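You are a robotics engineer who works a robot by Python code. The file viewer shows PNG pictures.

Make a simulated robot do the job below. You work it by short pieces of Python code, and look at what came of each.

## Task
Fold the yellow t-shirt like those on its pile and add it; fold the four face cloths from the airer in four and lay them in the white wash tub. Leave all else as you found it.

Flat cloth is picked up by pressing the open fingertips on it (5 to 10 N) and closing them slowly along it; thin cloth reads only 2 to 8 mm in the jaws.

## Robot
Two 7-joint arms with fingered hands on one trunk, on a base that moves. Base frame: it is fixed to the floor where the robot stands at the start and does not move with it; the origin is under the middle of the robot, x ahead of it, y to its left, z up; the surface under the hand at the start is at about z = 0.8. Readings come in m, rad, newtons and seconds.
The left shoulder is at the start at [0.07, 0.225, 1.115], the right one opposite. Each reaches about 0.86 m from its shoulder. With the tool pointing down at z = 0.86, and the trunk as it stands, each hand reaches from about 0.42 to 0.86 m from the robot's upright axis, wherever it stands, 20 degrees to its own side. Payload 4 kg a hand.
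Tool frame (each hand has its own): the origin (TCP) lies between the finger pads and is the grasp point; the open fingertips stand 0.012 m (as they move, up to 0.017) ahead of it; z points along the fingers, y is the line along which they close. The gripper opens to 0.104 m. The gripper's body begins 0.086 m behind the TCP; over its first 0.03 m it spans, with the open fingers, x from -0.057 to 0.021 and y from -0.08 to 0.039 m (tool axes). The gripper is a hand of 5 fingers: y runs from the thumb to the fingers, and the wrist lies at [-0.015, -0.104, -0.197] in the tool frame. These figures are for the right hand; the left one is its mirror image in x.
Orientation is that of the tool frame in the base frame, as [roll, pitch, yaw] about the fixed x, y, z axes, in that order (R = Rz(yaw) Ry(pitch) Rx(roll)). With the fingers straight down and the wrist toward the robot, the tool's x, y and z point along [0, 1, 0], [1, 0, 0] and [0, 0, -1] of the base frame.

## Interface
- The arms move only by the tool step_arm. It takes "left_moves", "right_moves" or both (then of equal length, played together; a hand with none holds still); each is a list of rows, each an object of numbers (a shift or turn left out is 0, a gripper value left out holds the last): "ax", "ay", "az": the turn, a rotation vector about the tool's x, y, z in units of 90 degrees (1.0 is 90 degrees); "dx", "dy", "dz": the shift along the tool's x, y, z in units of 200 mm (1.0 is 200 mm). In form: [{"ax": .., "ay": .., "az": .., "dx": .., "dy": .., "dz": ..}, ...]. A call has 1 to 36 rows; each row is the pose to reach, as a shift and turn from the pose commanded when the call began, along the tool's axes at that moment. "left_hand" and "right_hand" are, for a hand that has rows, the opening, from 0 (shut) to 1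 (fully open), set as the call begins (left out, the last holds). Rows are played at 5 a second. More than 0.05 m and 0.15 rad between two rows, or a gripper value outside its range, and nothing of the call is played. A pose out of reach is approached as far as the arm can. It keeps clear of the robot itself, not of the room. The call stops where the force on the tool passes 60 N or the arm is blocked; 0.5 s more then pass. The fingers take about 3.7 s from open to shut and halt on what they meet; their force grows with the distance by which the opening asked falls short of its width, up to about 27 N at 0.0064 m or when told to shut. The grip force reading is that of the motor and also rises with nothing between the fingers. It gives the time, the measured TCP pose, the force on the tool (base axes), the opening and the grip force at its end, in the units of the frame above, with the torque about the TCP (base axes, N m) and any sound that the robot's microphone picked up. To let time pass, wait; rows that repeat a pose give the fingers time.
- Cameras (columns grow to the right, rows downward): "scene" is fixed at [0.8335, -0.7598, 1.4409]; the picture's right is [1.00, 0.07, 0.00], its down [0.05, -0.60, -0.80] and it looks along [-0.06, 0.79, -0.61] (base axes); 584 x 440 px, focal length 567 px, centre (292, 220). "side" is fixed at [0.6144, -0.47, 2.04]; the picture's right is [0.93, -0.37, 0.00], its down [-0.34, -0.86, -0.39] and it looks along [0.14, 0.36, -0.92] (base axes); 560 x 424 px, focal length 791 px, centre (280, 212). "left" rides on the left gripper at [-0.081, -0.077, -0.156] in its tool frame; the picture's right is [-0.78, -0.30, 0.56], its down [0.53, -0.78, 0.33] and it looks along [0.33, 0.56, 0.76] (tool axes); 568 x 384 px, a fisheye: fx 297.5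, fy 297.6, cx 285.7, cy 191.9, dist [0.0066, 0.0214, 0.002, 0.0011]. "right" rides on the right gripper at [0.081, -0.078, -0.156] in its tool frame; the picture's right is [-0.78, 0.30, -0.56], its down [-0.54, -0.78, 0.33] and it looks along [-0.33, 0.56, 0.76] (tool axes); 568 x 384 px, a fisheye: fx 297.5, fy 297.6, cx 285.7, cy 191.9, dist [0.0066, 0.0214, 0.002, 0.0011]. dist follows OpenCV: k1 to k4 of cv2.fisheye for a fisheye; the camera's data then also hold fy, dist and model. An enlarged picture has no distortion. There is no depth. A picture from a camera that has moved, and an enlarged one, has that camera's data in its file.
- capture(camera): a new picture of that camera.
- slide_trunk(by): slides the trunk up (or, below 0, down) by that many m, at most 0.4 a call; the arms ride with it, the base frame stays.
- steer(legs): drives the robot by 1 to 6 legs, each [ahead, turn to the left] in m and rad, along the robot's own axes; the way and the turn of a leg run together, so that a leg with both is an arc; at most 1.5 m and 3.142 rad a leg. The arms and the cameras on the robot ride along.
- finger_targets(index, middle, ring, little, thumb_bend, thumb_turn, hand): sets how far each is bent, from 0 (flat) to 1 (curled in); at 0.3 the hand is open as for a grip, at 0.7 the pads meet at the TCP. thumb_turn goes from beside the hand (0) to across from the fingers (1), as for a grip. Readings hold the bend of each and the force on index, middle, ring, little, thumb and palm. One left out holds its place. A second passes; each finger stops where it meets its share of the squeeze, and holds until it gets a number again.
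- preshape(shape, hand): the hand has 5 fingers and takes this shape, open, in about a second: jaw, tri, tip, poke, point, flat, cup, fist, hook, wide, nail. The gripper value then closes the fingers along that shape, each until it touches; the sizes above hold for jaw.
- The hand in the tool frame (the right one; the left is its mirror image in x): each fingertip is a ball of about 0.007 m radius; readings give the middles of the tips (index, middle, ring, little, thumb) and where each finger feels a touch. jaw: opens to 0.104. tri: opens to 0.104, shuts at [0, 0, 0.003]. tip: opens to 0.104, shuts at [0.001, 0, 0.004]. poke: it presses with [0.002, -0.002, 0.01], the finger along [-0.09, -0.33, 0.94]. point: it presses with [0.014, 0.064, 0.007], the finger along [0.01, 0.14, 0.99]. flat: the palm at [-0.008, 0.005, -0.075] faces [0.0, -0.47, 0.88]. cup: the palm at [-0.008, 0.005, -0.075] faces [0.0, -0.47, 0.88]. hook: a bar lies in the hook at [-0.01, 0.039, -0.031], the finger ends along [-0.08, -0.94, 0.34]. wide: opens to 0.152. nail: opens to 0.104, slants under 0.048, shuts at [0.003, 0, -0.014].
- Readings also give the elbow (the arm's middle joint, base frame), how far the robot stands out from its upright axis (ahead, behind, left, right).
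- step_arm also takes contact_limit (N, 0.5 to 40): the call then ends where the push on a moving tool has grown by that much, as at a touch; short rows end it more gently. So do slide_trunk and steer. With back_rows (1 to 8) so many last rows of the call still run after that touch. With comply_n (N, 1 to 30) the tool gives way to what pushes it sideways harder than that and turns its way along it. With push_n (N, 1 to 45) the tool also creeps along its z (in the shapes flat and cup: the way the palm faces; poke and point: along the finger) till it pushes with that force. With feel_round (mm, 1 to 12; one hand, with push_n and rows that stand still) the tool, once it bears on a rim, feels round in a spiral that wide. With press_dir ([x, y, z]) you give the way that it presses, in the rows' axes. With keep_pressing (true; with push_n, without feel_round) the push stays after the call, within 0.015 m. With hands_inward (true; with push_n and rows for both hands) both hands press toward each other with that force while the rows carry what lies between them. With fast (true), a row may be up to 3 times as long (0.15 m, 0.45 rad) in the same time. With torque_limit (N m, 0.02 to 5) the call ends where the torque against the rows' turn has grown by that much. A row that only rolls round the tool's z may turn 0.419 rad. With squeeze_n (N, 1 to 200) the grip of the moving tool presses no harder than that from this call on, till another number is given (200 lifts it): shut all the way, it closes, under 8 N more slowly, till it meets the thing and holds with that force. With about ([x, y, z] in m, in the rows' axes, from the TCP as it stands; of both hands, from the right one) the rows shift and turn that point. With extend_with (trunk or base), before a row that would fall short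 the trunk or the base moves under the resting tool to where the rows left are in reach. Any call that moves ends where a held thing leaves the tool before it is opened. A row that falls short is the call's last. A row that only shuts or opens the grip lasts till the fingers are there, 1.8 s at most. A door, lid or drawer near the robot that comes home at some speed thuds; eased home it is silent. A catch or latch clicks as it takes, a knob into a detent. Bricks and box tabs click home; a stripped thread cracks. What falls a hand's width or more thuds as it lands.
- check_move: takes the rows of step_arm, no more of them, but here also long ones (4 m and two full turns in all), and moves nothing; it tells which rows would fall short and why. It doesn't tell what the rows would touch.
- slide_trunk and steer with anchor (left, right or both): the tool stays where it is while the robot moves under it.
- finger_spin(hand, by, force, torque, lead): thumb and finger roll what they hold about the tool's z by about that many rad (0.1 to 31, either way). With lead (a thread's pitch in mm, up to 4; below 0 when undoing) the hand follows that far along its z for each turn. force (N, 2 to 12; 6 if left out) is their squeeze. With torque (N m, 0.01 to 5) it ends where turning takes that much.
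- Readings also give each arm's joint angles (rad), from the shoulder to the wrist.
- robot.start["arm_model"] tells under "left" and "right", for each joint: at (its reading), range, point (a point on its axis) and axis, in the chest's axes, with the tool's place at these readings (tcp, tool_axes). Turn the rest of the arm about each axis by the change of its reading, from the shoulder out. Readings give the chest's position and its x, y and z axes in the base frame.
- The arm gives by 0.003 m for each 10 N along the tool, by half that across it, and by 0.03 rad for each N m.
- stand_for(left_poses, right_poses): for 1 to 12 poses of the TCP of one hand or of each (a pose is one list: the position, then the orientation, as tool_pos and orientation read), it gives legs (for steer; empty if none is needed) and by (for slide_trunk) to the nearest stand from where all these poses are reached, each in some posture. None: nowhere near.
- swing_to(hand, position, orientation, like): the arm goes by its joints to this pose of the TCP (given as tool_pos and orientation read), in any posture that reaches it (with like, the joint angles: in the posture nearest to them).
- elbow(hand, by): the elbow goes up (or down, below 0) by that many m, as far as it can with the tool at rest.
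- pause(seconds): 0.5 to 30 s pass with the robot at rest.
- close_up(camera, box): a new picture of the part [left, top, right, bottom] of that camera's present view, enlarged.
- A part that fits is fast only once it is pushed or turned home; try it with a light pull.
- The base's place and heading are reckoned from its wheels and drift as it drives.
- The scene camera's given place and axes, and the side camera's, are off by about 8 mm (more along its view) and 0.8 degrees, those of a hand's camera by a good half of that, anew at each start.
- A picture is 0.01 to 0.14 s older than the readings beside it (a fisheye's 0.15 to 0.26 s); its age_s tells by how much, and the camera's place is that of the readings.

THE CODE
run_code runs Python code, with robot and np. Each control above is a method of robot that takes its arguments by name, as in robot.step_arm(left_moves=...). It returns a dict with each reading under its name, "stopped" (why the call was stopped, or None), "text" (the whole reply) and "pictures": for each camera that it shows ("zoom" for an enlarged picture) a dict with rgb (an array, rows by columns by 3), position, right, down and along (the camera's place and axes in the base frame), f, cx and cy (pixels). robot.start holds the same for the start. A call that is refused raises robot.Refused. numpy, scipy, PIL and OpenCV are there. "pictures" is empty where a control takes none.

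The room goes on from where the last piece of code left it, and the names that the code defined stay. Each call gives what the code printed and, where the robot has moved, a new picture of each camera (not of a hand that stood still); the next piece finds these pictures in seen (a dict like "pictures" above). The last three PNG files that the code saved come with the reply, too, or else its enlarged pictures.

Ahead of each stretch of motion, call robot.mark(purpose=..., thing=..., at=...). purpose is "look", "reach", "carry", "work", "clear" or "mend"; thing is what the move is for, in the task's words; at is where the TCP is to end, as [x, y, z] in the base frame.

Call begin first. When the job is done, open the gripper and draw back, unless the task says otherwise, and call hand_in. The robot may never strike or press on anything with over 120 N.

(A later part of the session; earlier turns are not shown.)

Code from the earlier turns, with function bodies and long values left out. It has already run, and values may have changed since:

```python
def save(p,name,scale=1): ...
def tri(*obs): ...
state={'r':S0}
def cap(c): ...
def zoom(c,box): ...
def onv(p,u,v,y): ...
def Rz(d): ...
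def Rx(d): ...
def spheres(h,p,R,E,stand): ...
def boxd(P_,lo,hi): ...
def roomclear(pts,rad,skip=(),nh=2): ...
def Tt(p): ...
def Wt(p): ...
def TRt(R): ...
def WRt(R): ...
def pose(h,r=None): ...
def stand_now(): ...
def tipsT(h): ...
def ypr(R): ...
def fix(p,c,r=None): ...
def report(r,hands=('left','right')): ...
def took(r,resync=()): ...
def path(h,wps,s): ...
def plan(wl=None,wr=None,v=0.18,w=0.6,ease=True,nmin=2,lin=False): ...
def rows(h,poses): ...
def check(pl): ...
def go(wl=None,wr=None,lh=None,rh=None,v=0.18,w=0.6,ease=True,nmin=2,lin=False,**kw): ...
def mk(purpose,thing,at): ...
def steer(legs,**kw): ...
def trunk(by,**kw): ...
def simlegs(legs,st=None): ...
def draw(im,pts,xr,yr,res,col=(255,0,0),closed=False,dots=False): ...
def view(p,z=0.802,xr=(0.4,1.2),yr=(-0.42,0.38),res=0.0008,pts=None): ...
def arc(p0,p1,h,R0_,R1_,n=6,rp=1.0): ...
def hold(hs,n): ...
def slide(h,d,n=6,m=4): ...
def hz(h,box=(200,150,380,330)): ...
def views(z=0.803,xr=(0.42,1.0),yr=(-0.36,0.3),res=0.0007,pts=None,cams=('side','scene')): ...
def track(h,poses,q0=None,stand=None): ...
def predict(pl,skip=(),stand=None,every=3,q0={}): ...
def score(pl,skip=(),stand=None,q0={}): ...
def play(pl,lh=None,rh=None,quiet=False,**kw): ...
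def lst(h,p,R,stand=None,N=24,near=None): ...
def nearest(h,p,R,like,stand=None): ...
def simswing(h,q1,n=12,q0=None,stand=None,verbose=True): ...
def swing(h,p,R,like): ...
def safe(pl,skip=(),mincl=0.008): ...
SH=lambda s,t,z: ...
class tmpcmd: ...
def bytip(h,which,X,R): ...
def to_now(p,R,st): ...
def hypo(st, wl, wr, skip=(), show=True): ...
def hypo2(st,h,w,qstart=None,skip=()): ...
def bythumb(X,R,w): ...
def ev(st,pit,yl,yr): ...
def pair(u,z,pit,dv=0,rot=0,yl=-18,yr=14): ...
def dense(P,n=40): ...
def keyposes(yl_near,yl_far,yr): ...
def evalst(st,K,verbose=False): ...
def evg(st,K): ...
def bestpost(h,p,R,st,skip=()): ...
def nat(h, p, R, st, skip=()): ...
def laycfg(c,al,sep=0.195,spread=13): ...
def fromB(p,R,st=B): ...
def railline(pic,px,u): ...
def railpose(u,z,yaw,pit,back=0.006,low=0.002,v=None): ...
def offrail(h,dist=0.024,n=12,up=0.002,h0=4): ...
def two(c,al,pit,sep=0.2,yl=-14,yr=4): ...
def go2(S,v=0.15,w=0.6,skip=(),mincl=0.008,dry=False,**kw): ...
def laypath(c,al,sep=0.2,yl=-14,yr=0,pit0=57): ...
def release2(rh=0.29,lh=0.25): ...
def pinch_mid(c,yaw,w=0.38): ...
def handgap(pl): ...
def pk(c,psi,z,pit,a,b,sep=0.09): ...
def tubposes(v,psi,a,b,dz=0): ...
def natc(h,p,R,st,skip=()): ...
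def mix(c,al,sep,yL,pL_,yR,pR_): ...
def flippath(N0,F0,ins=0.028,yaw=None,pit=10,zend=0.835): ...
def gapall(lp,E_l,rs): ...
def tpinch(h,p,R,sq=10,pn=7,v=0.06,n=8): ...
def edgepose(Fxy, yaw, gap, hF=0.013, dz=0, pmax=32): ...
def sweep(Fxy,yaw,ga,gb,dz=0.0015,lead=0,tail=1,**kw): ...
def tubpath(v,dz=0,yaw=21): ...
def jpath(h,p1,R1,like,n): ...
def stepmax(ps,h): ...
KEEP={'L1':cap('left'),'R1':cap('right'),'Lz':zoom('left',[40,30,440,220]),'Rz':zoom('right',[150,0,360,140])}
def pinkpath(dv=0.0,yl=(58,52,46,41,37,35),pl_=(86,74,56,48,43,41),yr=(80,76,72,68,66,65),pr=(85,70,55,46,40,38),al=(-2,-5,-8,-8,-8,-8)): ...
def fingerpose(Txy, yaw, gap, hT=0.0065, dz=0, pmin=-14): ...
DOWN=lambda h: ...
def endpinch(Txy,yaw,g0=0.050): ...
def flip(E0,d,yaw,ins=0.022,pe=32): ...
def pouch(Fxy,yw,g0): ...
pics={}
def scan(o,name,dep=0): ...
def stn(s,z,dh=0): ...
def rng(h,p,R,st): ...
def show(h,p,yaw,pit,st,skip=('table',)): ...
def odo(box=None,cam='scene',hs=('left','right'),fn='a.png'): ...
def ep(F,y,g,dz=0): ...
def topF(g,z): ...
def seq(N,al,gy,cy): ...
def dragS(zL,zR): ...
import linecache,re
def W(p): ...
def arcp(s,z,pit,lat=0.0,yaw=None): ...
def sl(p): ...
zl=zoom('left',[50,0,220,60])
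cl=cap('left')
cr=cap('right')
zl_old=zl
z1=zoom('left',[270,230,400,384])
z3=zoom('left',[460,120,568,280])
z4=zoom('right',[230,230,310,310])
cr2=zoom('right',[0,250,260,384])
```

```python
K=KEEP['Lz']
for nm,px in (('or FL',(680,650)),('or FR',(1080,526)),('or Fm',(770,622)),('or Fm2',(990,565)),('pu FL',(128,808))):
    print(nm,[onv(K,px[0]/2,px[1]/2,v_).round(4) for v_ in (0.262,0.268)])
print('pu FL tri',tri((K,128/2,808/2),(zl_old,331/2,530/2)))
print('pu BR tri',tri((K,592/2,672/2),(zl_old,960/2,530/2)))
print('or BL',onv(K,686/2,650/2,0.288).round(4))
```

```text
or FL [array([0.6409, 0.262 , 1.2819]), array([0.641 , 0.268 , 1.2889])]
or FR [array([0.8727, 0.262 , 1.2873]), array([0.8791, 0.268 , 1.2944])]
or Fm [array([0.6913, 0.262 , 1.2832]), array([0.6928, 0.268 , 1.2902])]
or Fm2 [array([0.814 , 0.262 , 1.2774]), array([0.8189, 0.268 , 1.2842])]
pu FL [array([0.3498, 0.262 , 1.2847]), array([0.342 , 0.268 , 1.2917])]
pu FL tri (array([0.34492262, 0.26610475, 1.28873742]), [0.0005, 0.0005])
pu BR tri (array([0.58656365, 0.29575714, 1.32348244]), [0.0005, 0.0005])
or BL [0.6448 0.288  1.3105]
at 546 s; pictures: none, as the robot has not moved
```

```python
gL,RL_=railpose(0.372,1.4215,62,67,v=0.277);gR,RR_=railpose(0.565,1.4215,77,54,v=0.277)
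S=[((gL-RL_[:,2]*0.042,RL_),(gR-RR_[:,2]*0.042,RR_)),((gL,RL_),(gR,RR_))]
go2(S,v=0.07,dry=True)
D=0.232;hv=np.r_[Rz(stand_now()[2])[:2,0],0]*D;print(hv)
SEP=0.200
carryP=mix(np.array([0.765,0.108,0.985])-hv,-7,SEP,46,56,72,55)
OFF=[mix((0.462,0.215,1.445),-1,SEP,60,67,75,58),mix((0.50,0.16,1.40),-3,SEP,55,66,74,60),mix((0.555,0.06,1.22),-5,SEP,49,62,73,58),carryP]
pl=plan([a for a,b in S+OFF],[b for a,b in S+OFF],v=0.2)
print(handgap(pl));predict(pl,every=3,skip=('rail2',));check(pl)
```

```text
rows 7 camgap 0.104 sep 0.195..0.212
left 2 [0.35  0.236 1.439] elbow [0.18 0.16 1.13] q [ 1.08  0.19 -0.34  2.29 -0.39 -1.64  0.3 ] err 0.0 0.0 (0.054, 'rail215')
left 5 [0.367 0.268 1.424] elbow [0.17 0.16 1.12] q [ 1.02  0.23 -0.32  2.21 -0.37 -1.51  0.35] err 0.0 0.0 (0.019, 'rail215')
left 6 [0.369 0.271 1.422] elbow [0.16 0.16 1.12] q [ 1.02  0.23 -0.32  2.2  -0.37 -1.5   0.36] err 0.0 0.0 (0.015, 'rail215')
right 2 [0.556 0.236 1.448] elbow [ 0.57 -0.21  1.27] q [ 1.53  0.14 -0.8   1.38  0.57 -0.85  0.54] err 0.0 0.0 (0.072, 'rail215')
right 5 [0.563 0.268 1.427] elbow [ 0.56 -0.19  1.27] q [ 1.53  0.08 -0.82  1.25  0.58 -0.77  0.5 ] err 0.0 0.0 (0.034, 'rail215')
right 6 [0.564 0.271 1.423] elbow [ 0.56 -0.19  1.27] q [ 1.52  0.08 -0.83  1.24  0.58 -0.76  0.49] err 0.0 0.0 (0.029, 'rail215')
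every row is in reach
[0.16892887 0.15901899 0.        ]
0.053
left 2 [0.347 0.232 1.439] elbow [0.18 0.16 1.13] q [ 1.08  0.19 -0.35  2.3  -0.4  -1.65  0.3 ] err 0.0 0.0 (0.063, 'handle5')
left 5 [0.363 0.227 1.443] elbow [0.19 0.16 1.14] q [ 1.11  0.17 -0.36  2.26 -0.38 -1.64  0.31] err 0.0 0.0 (0.069, 'handle5')
left 8 [0.407 0.154 1.385] elbow [0.2  0.12 1.1 ] q [ 0.98  0.07 -0.58  2.34 -0.54 -1.67  0.4 ] err 0.0 0.0 (0.093, 'handle5')
left 11 [0.439 0.101 1.288] elbow [0.17 0.08 1.04] q [ 0.74  0.07 -0.83  2.35 -0.76 -1.59  0.59] err 0.0 0.0 (0.129, 'handle5')
left 14 [0.463 0.052 1.186] elbow [0.12 0.05 0.99] q [ 0.53  0.1  -1.05  2.25 -0.98 -1.5   0.83] err 0.0 0.0 (0.163, 'handle5')
left 17 [0.483 0.004 1.083] elbow [0.09 0.02 0.97] q [ 0.39  0.09 -1.22  2.05 -1.16 -1.45  1.09] err 0.0 0.0 (0.198, 'handle5')
left 20 [ 0.496 -0.036  0.992] elbow [ 0.08 -0.01  0.96] q [ 0.31  0.06 -1.31  1.81 -1.26 -1.43  1.32] err 0.0 0.0 (0.19, 'table16')
left 21 [ 0.497 -0.039  0.985] elbow [ 0.08 -0.01  0.96] q [ 0.31  0.06 -1.32  1.79 -1.27 -1.42  1.34] err 0.0 0.0 (0.183, 'table16')
right 2 [0.555 0.23  1.448] elbow [ 0.58 -0.21  1.26] q [ 1.49  0.15 -0.78  1.44  0.52 -0.83  0.56] err 0.0 0.0 (0.143, 'wall15')
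right 5 [0.562 0.225 1.443] elbow [ 0.58 -0.22  1.25] q [ 1.48  0.17 -0.79  1.45  0.5  -0.86  0.58] err 0.0 0.0 (0.148, 'wall15')
right 8 [0.607 0.142 1.385] elbow [ 0.61 -0.3   1.19] q [ 1.25  0.43 -0.72  1.77  0.49 -0.81  0.61] err 0.0 0.0 (0.233, 'wall15')
right 11 [0.639 0.086 1.288] elbow [ 0.61 -0.39  1.13] q [ 0.97  0.65 -0.67  1.94  0.46 -0.66  0.63] err 0.0 0.0 (0.142, 'scoop5')
right 14 [0.662 0.033 1.186] elbow [ 0.58 -0.47  1.09] q [ 0.65  0.8  -0.59  1.99  0.37 -0.41  0.65] err 0.0 0.0 (0.083, 'scoop5')
right 17 [ 0.682 -0.018  1.083] elbow [ 0.55 -0.53  1.07] q [ 0.33  0.87 -0.49  1.93  0.27 -0.14  0.65] err 0.0 0.0 (0.074, 'scoop5')
right 20 [ 0.695 -0.06   0.992] elbow [ 0.51 -0.56  1.05] q [ 0.13  0.85 -0.43  1.78  0.22  0.11  0.61] err 0.0 0.0 (0.055, 'scoop7')
right 21 [ 0.695 -0.063  0.985] elbow [ 0.51 -0.56  1.05] q [ 0.12  0.85 -0.43  1.76  0.21  0.13  0.6 ] err 0.0 0.0 (0.052, 'scoop8')
22 rows: every row is in reach
left fingertips at the last pose, as now bent (base frame): [[0.509, -0.089, 1.006], [0.497, -0.075, 1.006], [0.434, -0.107, 1.011], [0.422, -0.102, 1.013], [0.478, -0.102, 0.96]]
right fingertips at the last pose, as now bent (base frame): [[0.683, -0.119, 1.005], [0.7, -0.126, 1.005], [0.686, -0.195, 1.01], [0.695, -0.205, 1.013], [0.678, -0.153, 0.959]]
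at 546 s; pictures: scene, side
```

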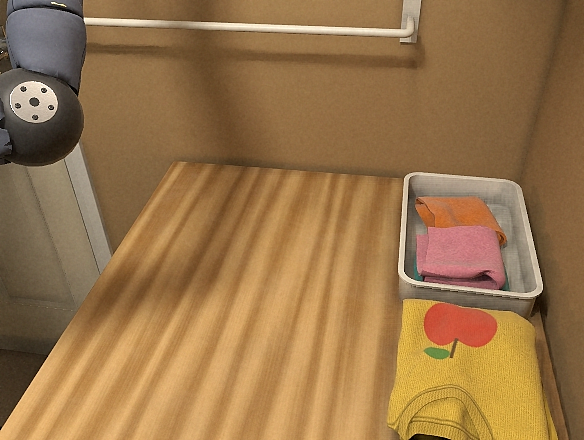

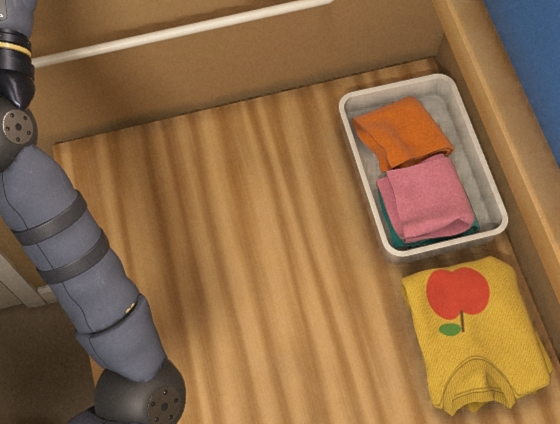

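```python
mk('reach','purple face cloth',gR)
r=go2(S,v=0.07,mincl=0.005)
assert not r['stopped']
cl=cap('left');save(cl['rgb'],'a.png',2);cr=cap('right');save(cr['rgb'],'b.png',2)
print(tipsT('left').round(3),tipsT('right').round(3))
```

```text
rows 7 camgap 0.104 sep 0.195..0.212
{'left': ((0.015, 'rail215'), 'err 0.000', 'dq 0.05', 'lim 0.18', array([0.16, 0.16, 1.12]), array([ 1.02,  0.23, -0.32,  2.2 , -0.37, -1.5 ,  0.36])), 'right': ((0.029, 'rail215'), 'err 0.000', 'dq 0.17', 'lim 0.48', array([ 0.56, -0.19,  1.27]), array([ 1.52,  0.08, -0.83,  1.24,  0.58, -0.76,  0.49]))}
t 547.7 stopped: None stand [ 0.107 -0.296 43.269  1.27 ]
  left [0.3685 0.2717 1.4212] ypr [62.  66.8  0.2] F [0.5 2.6 0.5] w 0.0413 gf 0.1 ff [0.0, 0.1, 0.0, 0.0, 0.0, 0.0] elbow [0.158 0.166 1.119] q [ 1.02  0.26 -0.33  2.2  -0.36 -1.51  0.38]
  right [0.5635 0.2707 1.4234] ypr [77.1 54.   0.2] F [-0.3 -1.  -1.7] w 0.042 gf 0.1 ff [0.1, 0.0, 0.0, 0.0, 0.0, 0.0] elbow [ 0.559 -0.192  1.265] q [ 1.52  0.07 -0.81  1.24  0.57 -0.77  0.48]
  extra {"left joints allow a turn about the tool's z of": [4.538, -1.745], "right joints allow a turn about the tool's z of": [1.396, -1.222]}
[[0.383 0.281 1.446]
 [0.367 0.289 1.446]
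 [0.32  0.235 1.437]
 [0.309 0.236 1.439]
 [0.365 0.264 1.394]] [[0.559 0.292 1.444]
 [0.577 0.288 1.443]
 [0.577 0.218 1.45 ]
 [0.587 0.21  1.453]
 [0.56  0.256 1.398]]
at 548 s; pictures: scene, right, left, side, a.png, b.png
```

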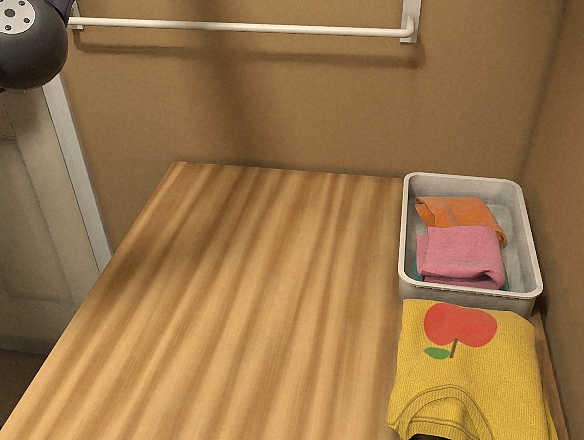

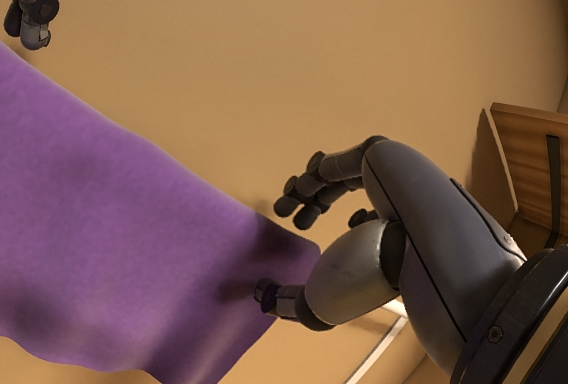

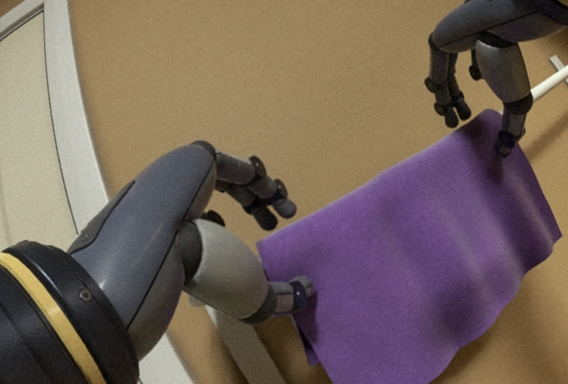

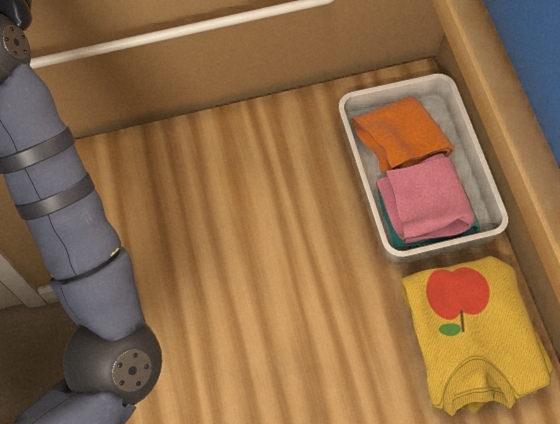

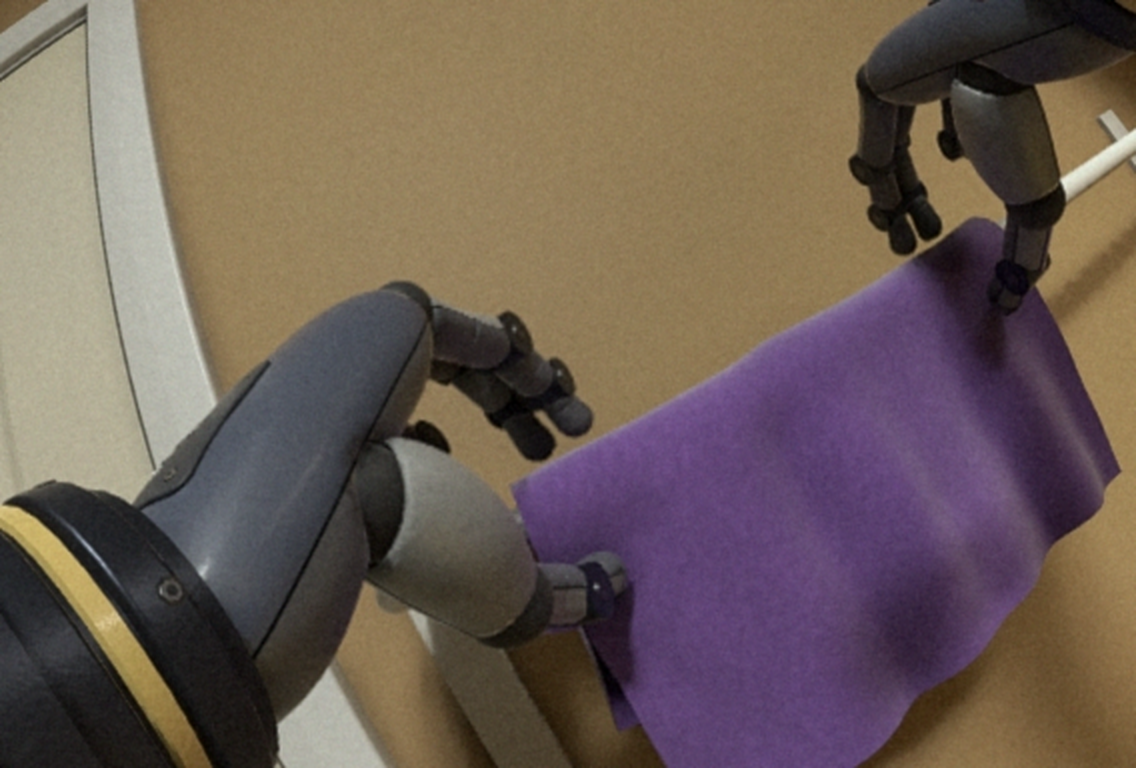

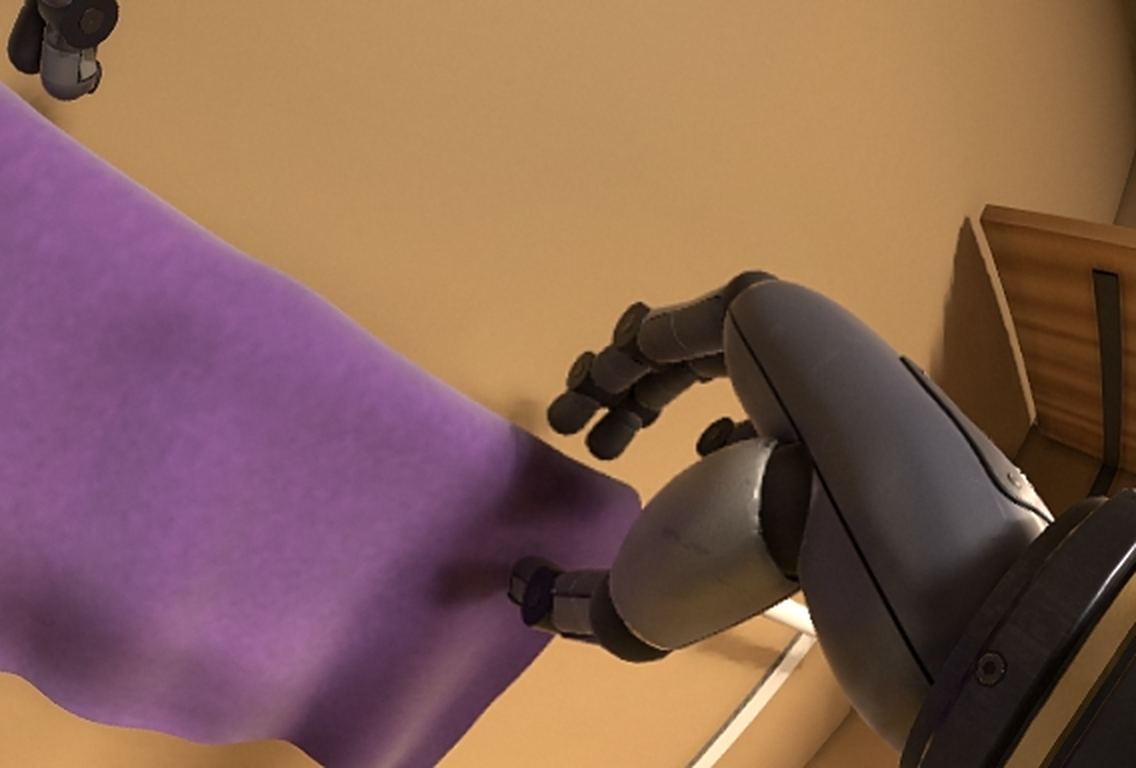

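```python
mk('reach','purple face cloth',gR-RR_[:,2]*0.024)
r=play({'left':offrail('left'),'right':offrail('right')},lh=0,rh=0,squeeze_n=10)
cl=cap('left');save(cl['rgb'],'a.png',2);cr=cap('right');save(cr['rgb'],'b.png',2)
for yr,prr in((72,55),(64,46),(60,42)):
    carryP=mix(np.array([0.765,0.108,0.985])-hv,-7,SEP,46,54,yr,prr)
    OFF=[mix((0.462,0.205,1.445),-1,SEP,60,66,74,57),mix((0.505,0.15,1.39),-3,SEP,55,64,70,56),mix((0.555,0.06,1.22),-5,SEP,49,60,(yr+70)/2,(prr+56)/2),carryP]
    pl=plan([a for a,b in OFF],[b for a,b in OFF],v=0.18)
    print(yr,prr,handgap(pl),score(pl,('rail2',)));print(robot.check_move(left_moves=rows('left',pl['left']),right_moves=rows('right',pl['right']))['text'].split('\n')[0][:150])
```

```text
t 553.5 stopped: None stand [ 0.107 -0.296 43.269  1.27 ]
  left [0.359  0.2529 1.4331] ypr [62.  66.9  0.2] F [2.2 3.9 0.7] w 0.0031 gf 10.2 ff [0.1, 0.0, 0.0, 0.0, 0.0, 0.0] elbow [0.169 0.167 1.131] q [ 1.07  0.23 -0.35  2.24 -0.36 -1.59  0.34]
  right [0.5594 0.2533 1.439 ] ypr [77.  54.   0.2] F [-0.7 -1.4 -1.6] w 0.0059 gf 9.6 ff [0.0, 0.1, 0.0, 0.0, 0.0, 0.0] elbow [ 0.566 -0.2    1.27 ] q [ 1.53  0.1  -0.79  1.3   0.59 -0.83  0.49]
  extra {"left joints allow a turn about the tool's z of": [4.538, -1.571], "right joints allow a turn about the tool's z of": [1.396, -1.222]}
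72 55 0.053 {'left': ((0.059, 'handle5'), 'err 0.000', 'dq 0.08', 'lim 0.17', array([ 0.09, -0.  ,  0.96]), array([ 0.34,  0.06, -1.34,  1.81, -1.2 , -1.46,  1.33])), 'right': ((0.052, 'scoop8'), 'err 0.000', 'dq 0.13', 'lim 0.50', array([ 0.51, -0.56,  1.05]), array([ 0.12,  0.85, -0.42,  1.76,  0.18,  0.13,  0.63]))}
every row is in reach
64 46 0.053 {'left': ((0.059, 'handle5'), 'err 0.000', 'dq 0.08', 'lim 0.17', array([ 0.09, -0.  ,  0.96]), array([ 0.34,  0.06, -1.34,  1.81, -1.2 , -1.46,  1.33])), 'right': ((0.066, 'scoop7'), 'err 0.000', 'dq 0.13', 'lim 0.46', array([ 0.51, -0.56,  1.05]), array([ 0.13,  0.84, -0.42,  1.9 ,  0.03, -0.23,  0.79]))}
every row is in reach
60 42 0.053 {'left': ((0.059, 'handle5'), 'err 0.000', 'dq 0.08', 'lim 0.17', array([ 0.09, -0.  ,  0.96]), array([ 0.34,  0.06, -1.34,  1.81, -1.2 , -1.46,  1.33])), 'right': ((0.072, 'scoop7'), 'err 0.000', 'dq 0.13', 'lim 0.45', array([ 0.52, -0.55,  1.05]), array([ 0.17,  0.86, -0.47,  1.95, -0.01, -0.4 ,  0.87]))}
every row is in reach
at 554 s; pictures: scene, right, left, side, a.png, b.png
```

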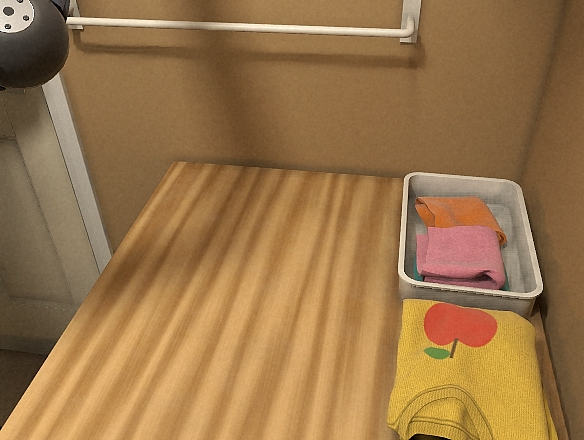

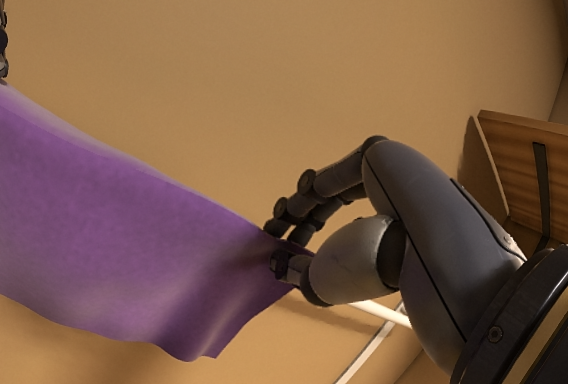

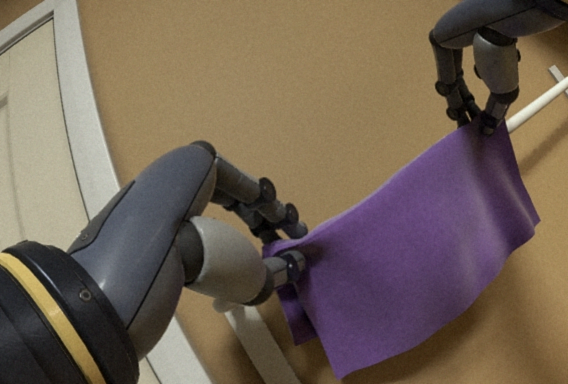

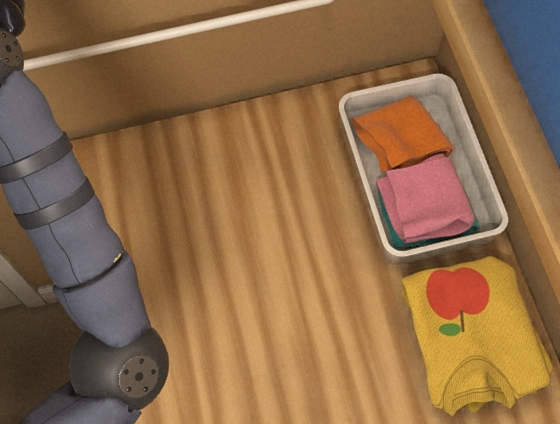

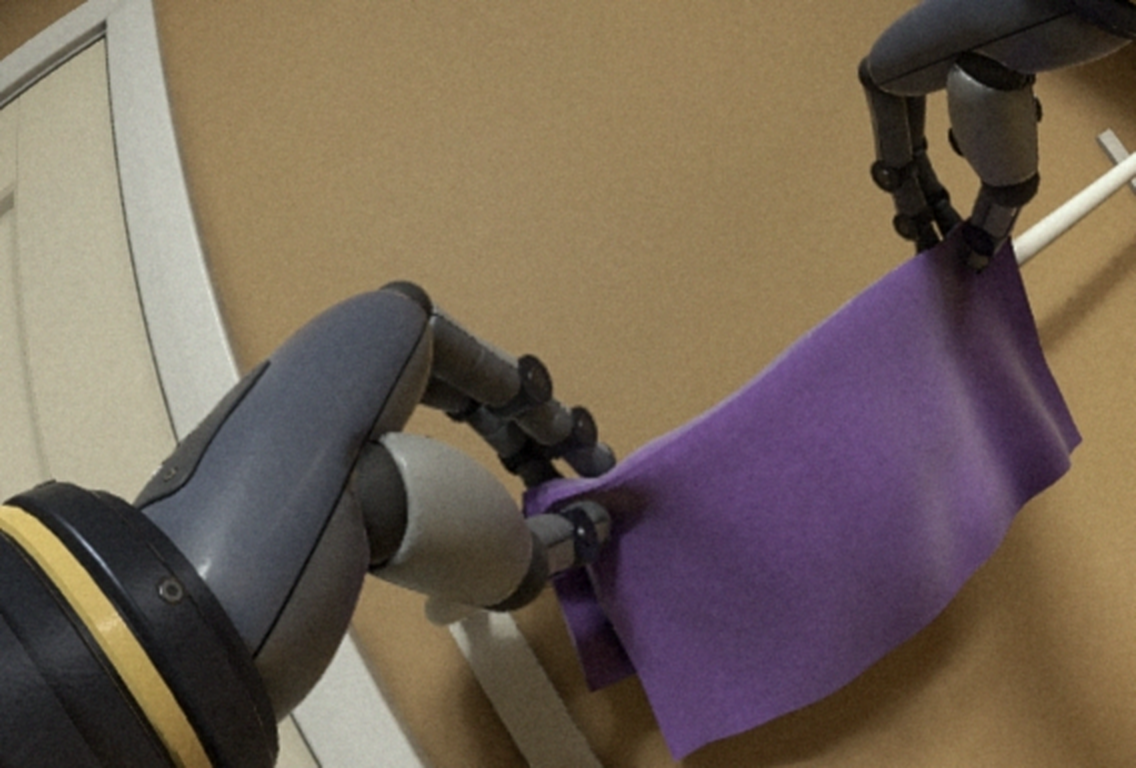

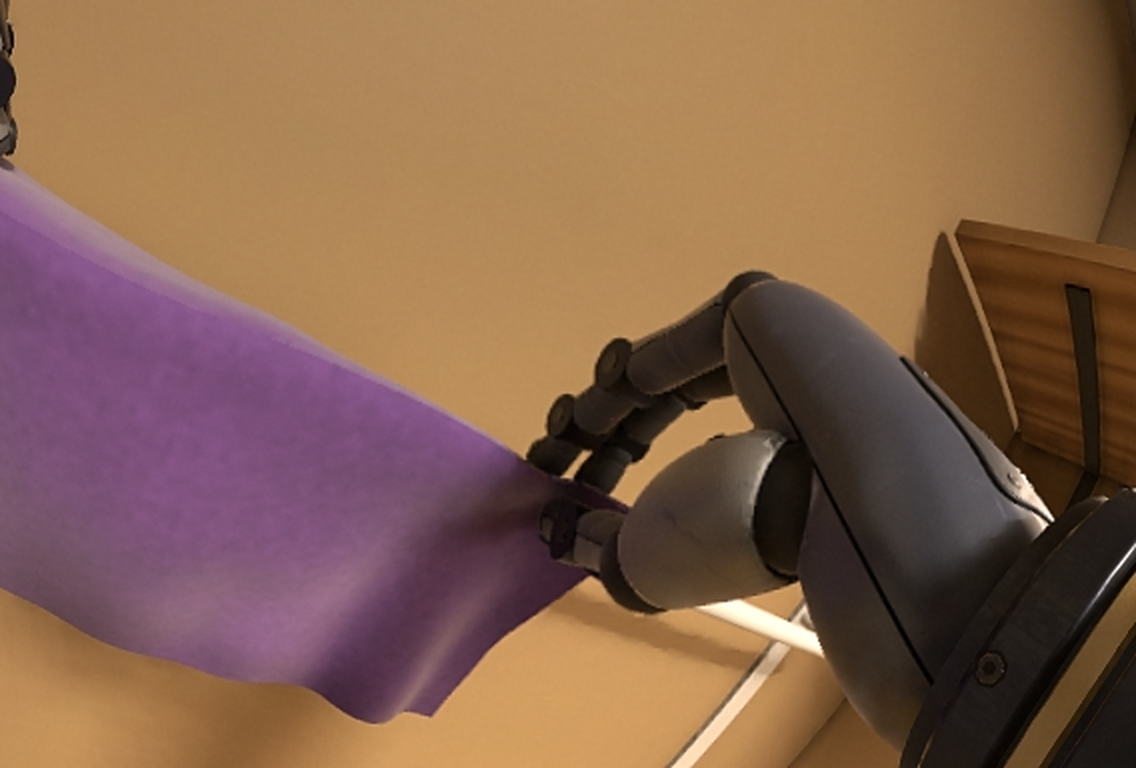

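```python
carryP=mix(np.array([0.765,0.108,0.985])-hv,-7,SEP,46,50,60,42)
OFF=[mix((0.462,0.205,1.448),-1,SEP,60,66,74,57),mix((0.49,0.135,1.41),-3,SEP,55,64,70,56),mix((0.555,0.05,1.22),-5,SEP,49,58,64,49),carryP]
mk('carry','purple face cloth',carryP[1][0]+hv)
r=go2(OFF,v=0.18,skip=('rail2',))
assert not r['stopped'] and r['left_grip_force']>5
st=stand_now();st2=(st[0]+hv[0],st[1]+hv[1],st[2],st[3])
for h in ('left','right'):
    p,R=pose(h);E=Tt(state['r'][h+'_elbow'])
    print(h,[roomclear(*spheres(h,p+hv*t,R,E+hv*t,(st[0]+hv[0]*t,st[1]+hv[1]*t,st[2],st[3]))) for t in (0,0.33,0.66,1)])
z2=zoom('scene',[60,130,300,330]);save(z2,'z2.png',2)
cl=cap('left');save(cl['rgb'],'a.png',2);cr=cap('right');save(cr['rgb'],'b.png',2)
```

```text
rows 20 camgap 0.105 sep 0.200..0.201
{'left': ((0.059, 'handle5'), 'err 0.000', 'dq 0.09', 'lim 0.14', array([0.1 , 0.  , 0.96]), array([ 0.38,  0.06, -1.35,  1.84, -1.1 , -1.52,  1.29])), 'right': ((0.072, 'scoop7'), 'err 0.000', 'dq 0.14', 'lim 0.43', array([ 0.52, -0.55,  1.05]), array([ 0.18,  0.86, -0.48,  1.95, -0.02, -0.4 ,  0.88]))}
t 558.4 stopped: None stand [ 0.107 -0.296 43.269  1.268]
  left [ 0.4959 -0.0396  0.9841] ypr [46.1 49.9  0. ] F [0.7 1.3 0.9] w 0.0027 gf 9.8 ff [0.1, 0.0, 0.0, 0.0, 0.0, 0.0] elbow [0.107 0.017 0.971] q [ 0.44  0.07 -1.41  1.84 -1.05 -1.58  1.32]
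  right [ 0.6947 -0.0638  0.9848] ypr [60.2 42.2  0.2] F [-1.4 -0.2 -0.4] w 0.0054 gf 9.9 ff [0.0, 0.0, 0.0, 0.0, 0.0, 0.0] elbow [ 0.52  -0.553  1.054] q [ 0.17  0.86 -0.47  1.96 -0.01 -0.39  0.88]
  extra {"left joints allow a turn about the tool's z of": [4.014, -0.349], "right joints allow a turn about the tool's z of": [1.571, -5.061]}
left [(0.196, 'table14'), (0.144, 'handle5'), (0.094, 'handle5'), (0.067, 'handle4')]
right [(0.071, 'scoop7'), (0.05, 'scoop5'), (0.049, 'scoop5'), (0.076, 'scoop5')]
at 559 s; pictures: scene, right, left, side, z2.png, a.png, b.png
```

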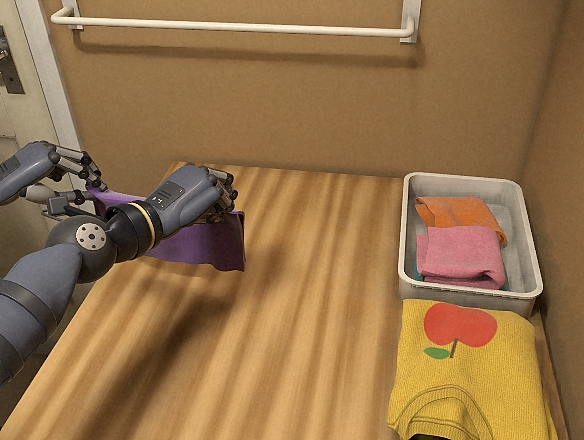

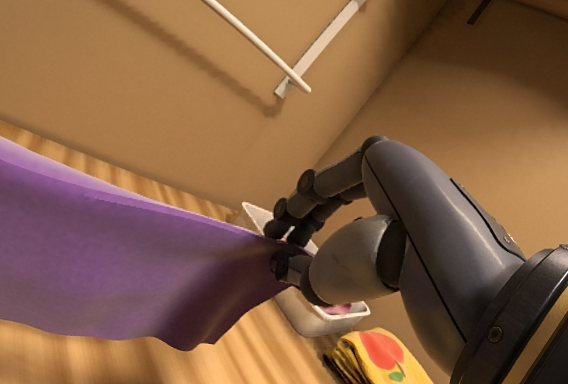

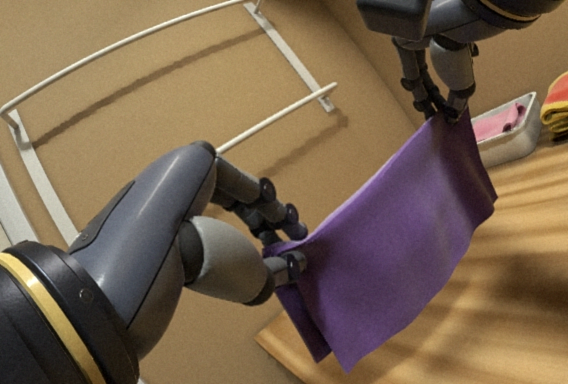

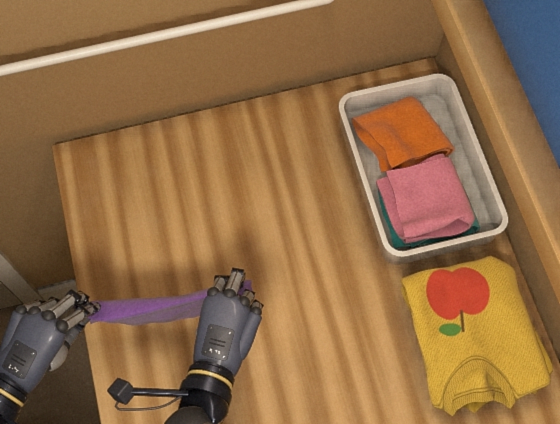

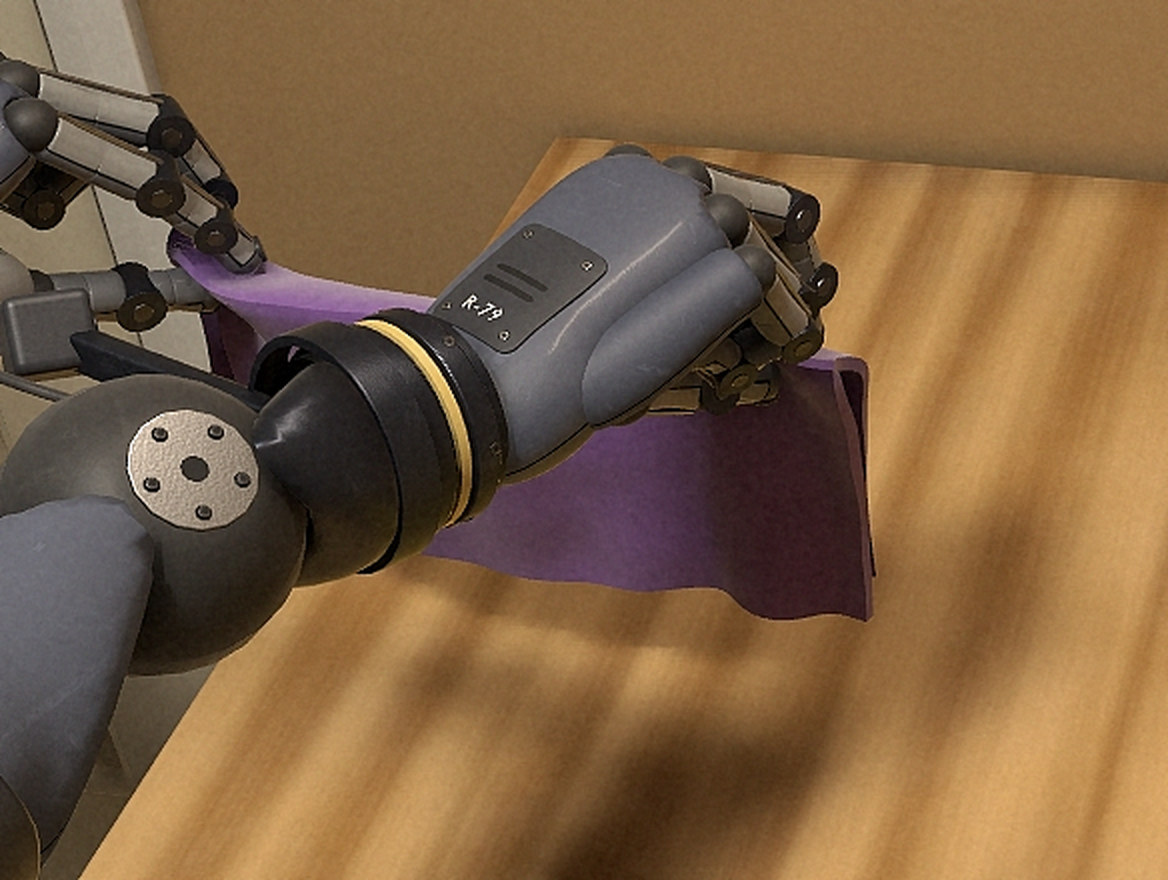

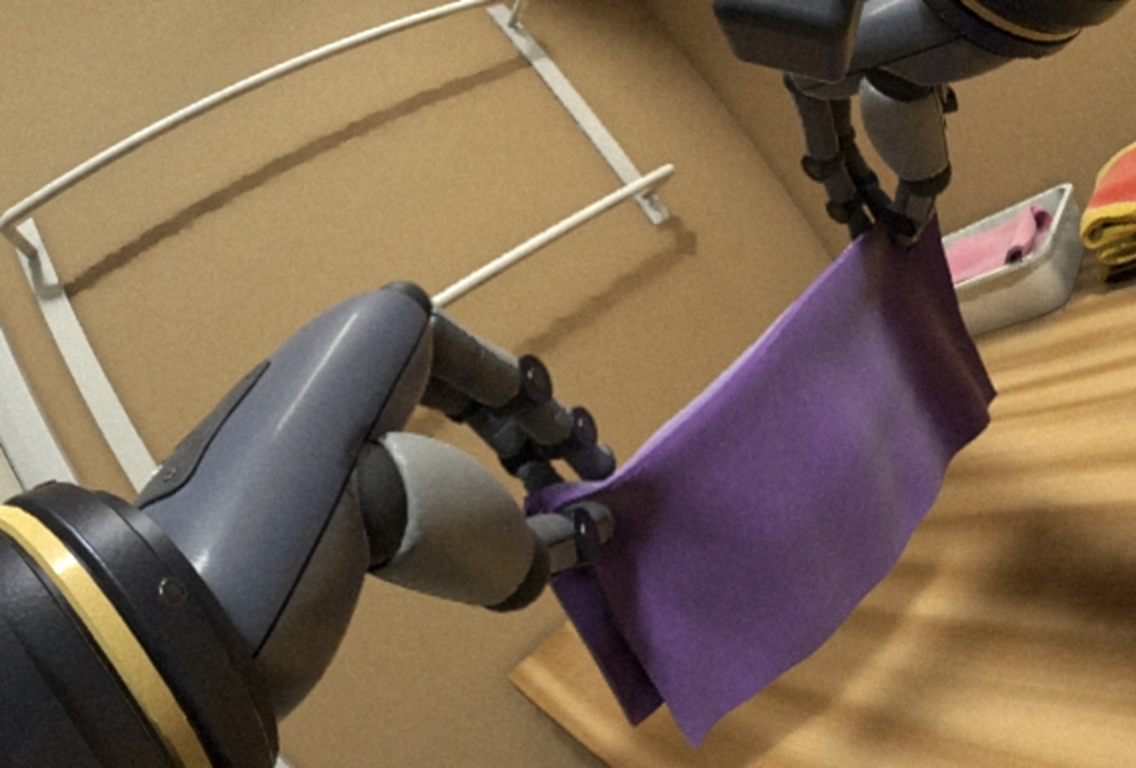

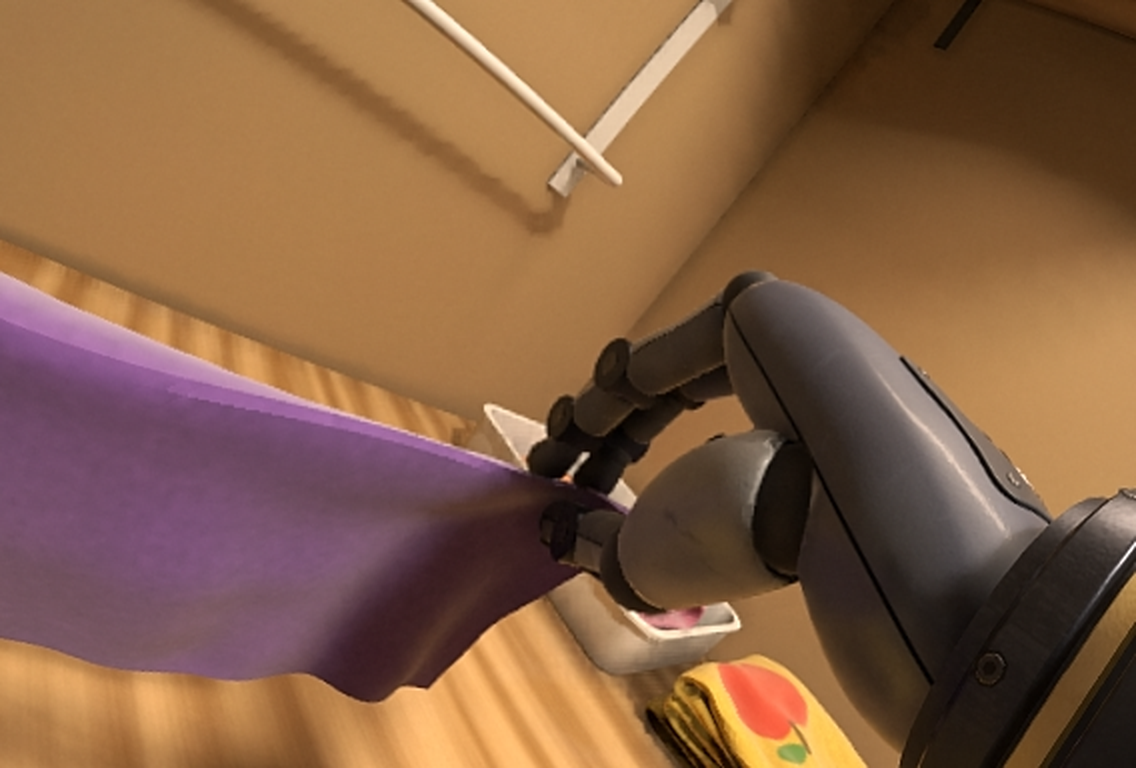

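```python
Xf,e=tri((z2,868/2,621/2),(cl,996/2,395/2));print('front R',Xf.round(4),e)
r=steer([[0.231,0]])
z2=zoom('scene',[190,100,400,280]);save(z2,'z2.png',2)
cl=cap('left');save(cl['rgb'],'a.png',2)
odo(hs=('right',),fn='b.png')
```

```text
front R [ 0.7167 -0.0574  0.8675] [0.0003, 0.0003]
t 561.6 stopped: None stand [ 0.277 -0.138 42.954  1.268]
  left [0.6664 0.117  0.9839] ypr [45.8 49.8  0. ] F [-0.5  0.9  0.3] w 0.0027 gf 9.5 ff [0.0, 0.0, 0.0, 0.0, 0.0, 0.0] elbow [0.276 0.175 0.971] q [ 0.44  0.07 -1.41  1.85 -1.05 -1.58  1.32]
  right [0.8653 0.0914 0.9838] ypr [59.9 42.1  0.2] F [ 0.  -0.4 -0.3] w 0.0054 gf 9.5 ff [0.0, 0.0, 0.0, 0.0, 0.1, 0.0] elbow [ 0.687 -0.397  1.054] q [ 0.17  0.86 -0.47  1.96 -0.01 -0.39  0.88]
at 563 s; pictures: scene, right, left, side, z2.png, a.png, b.png
```

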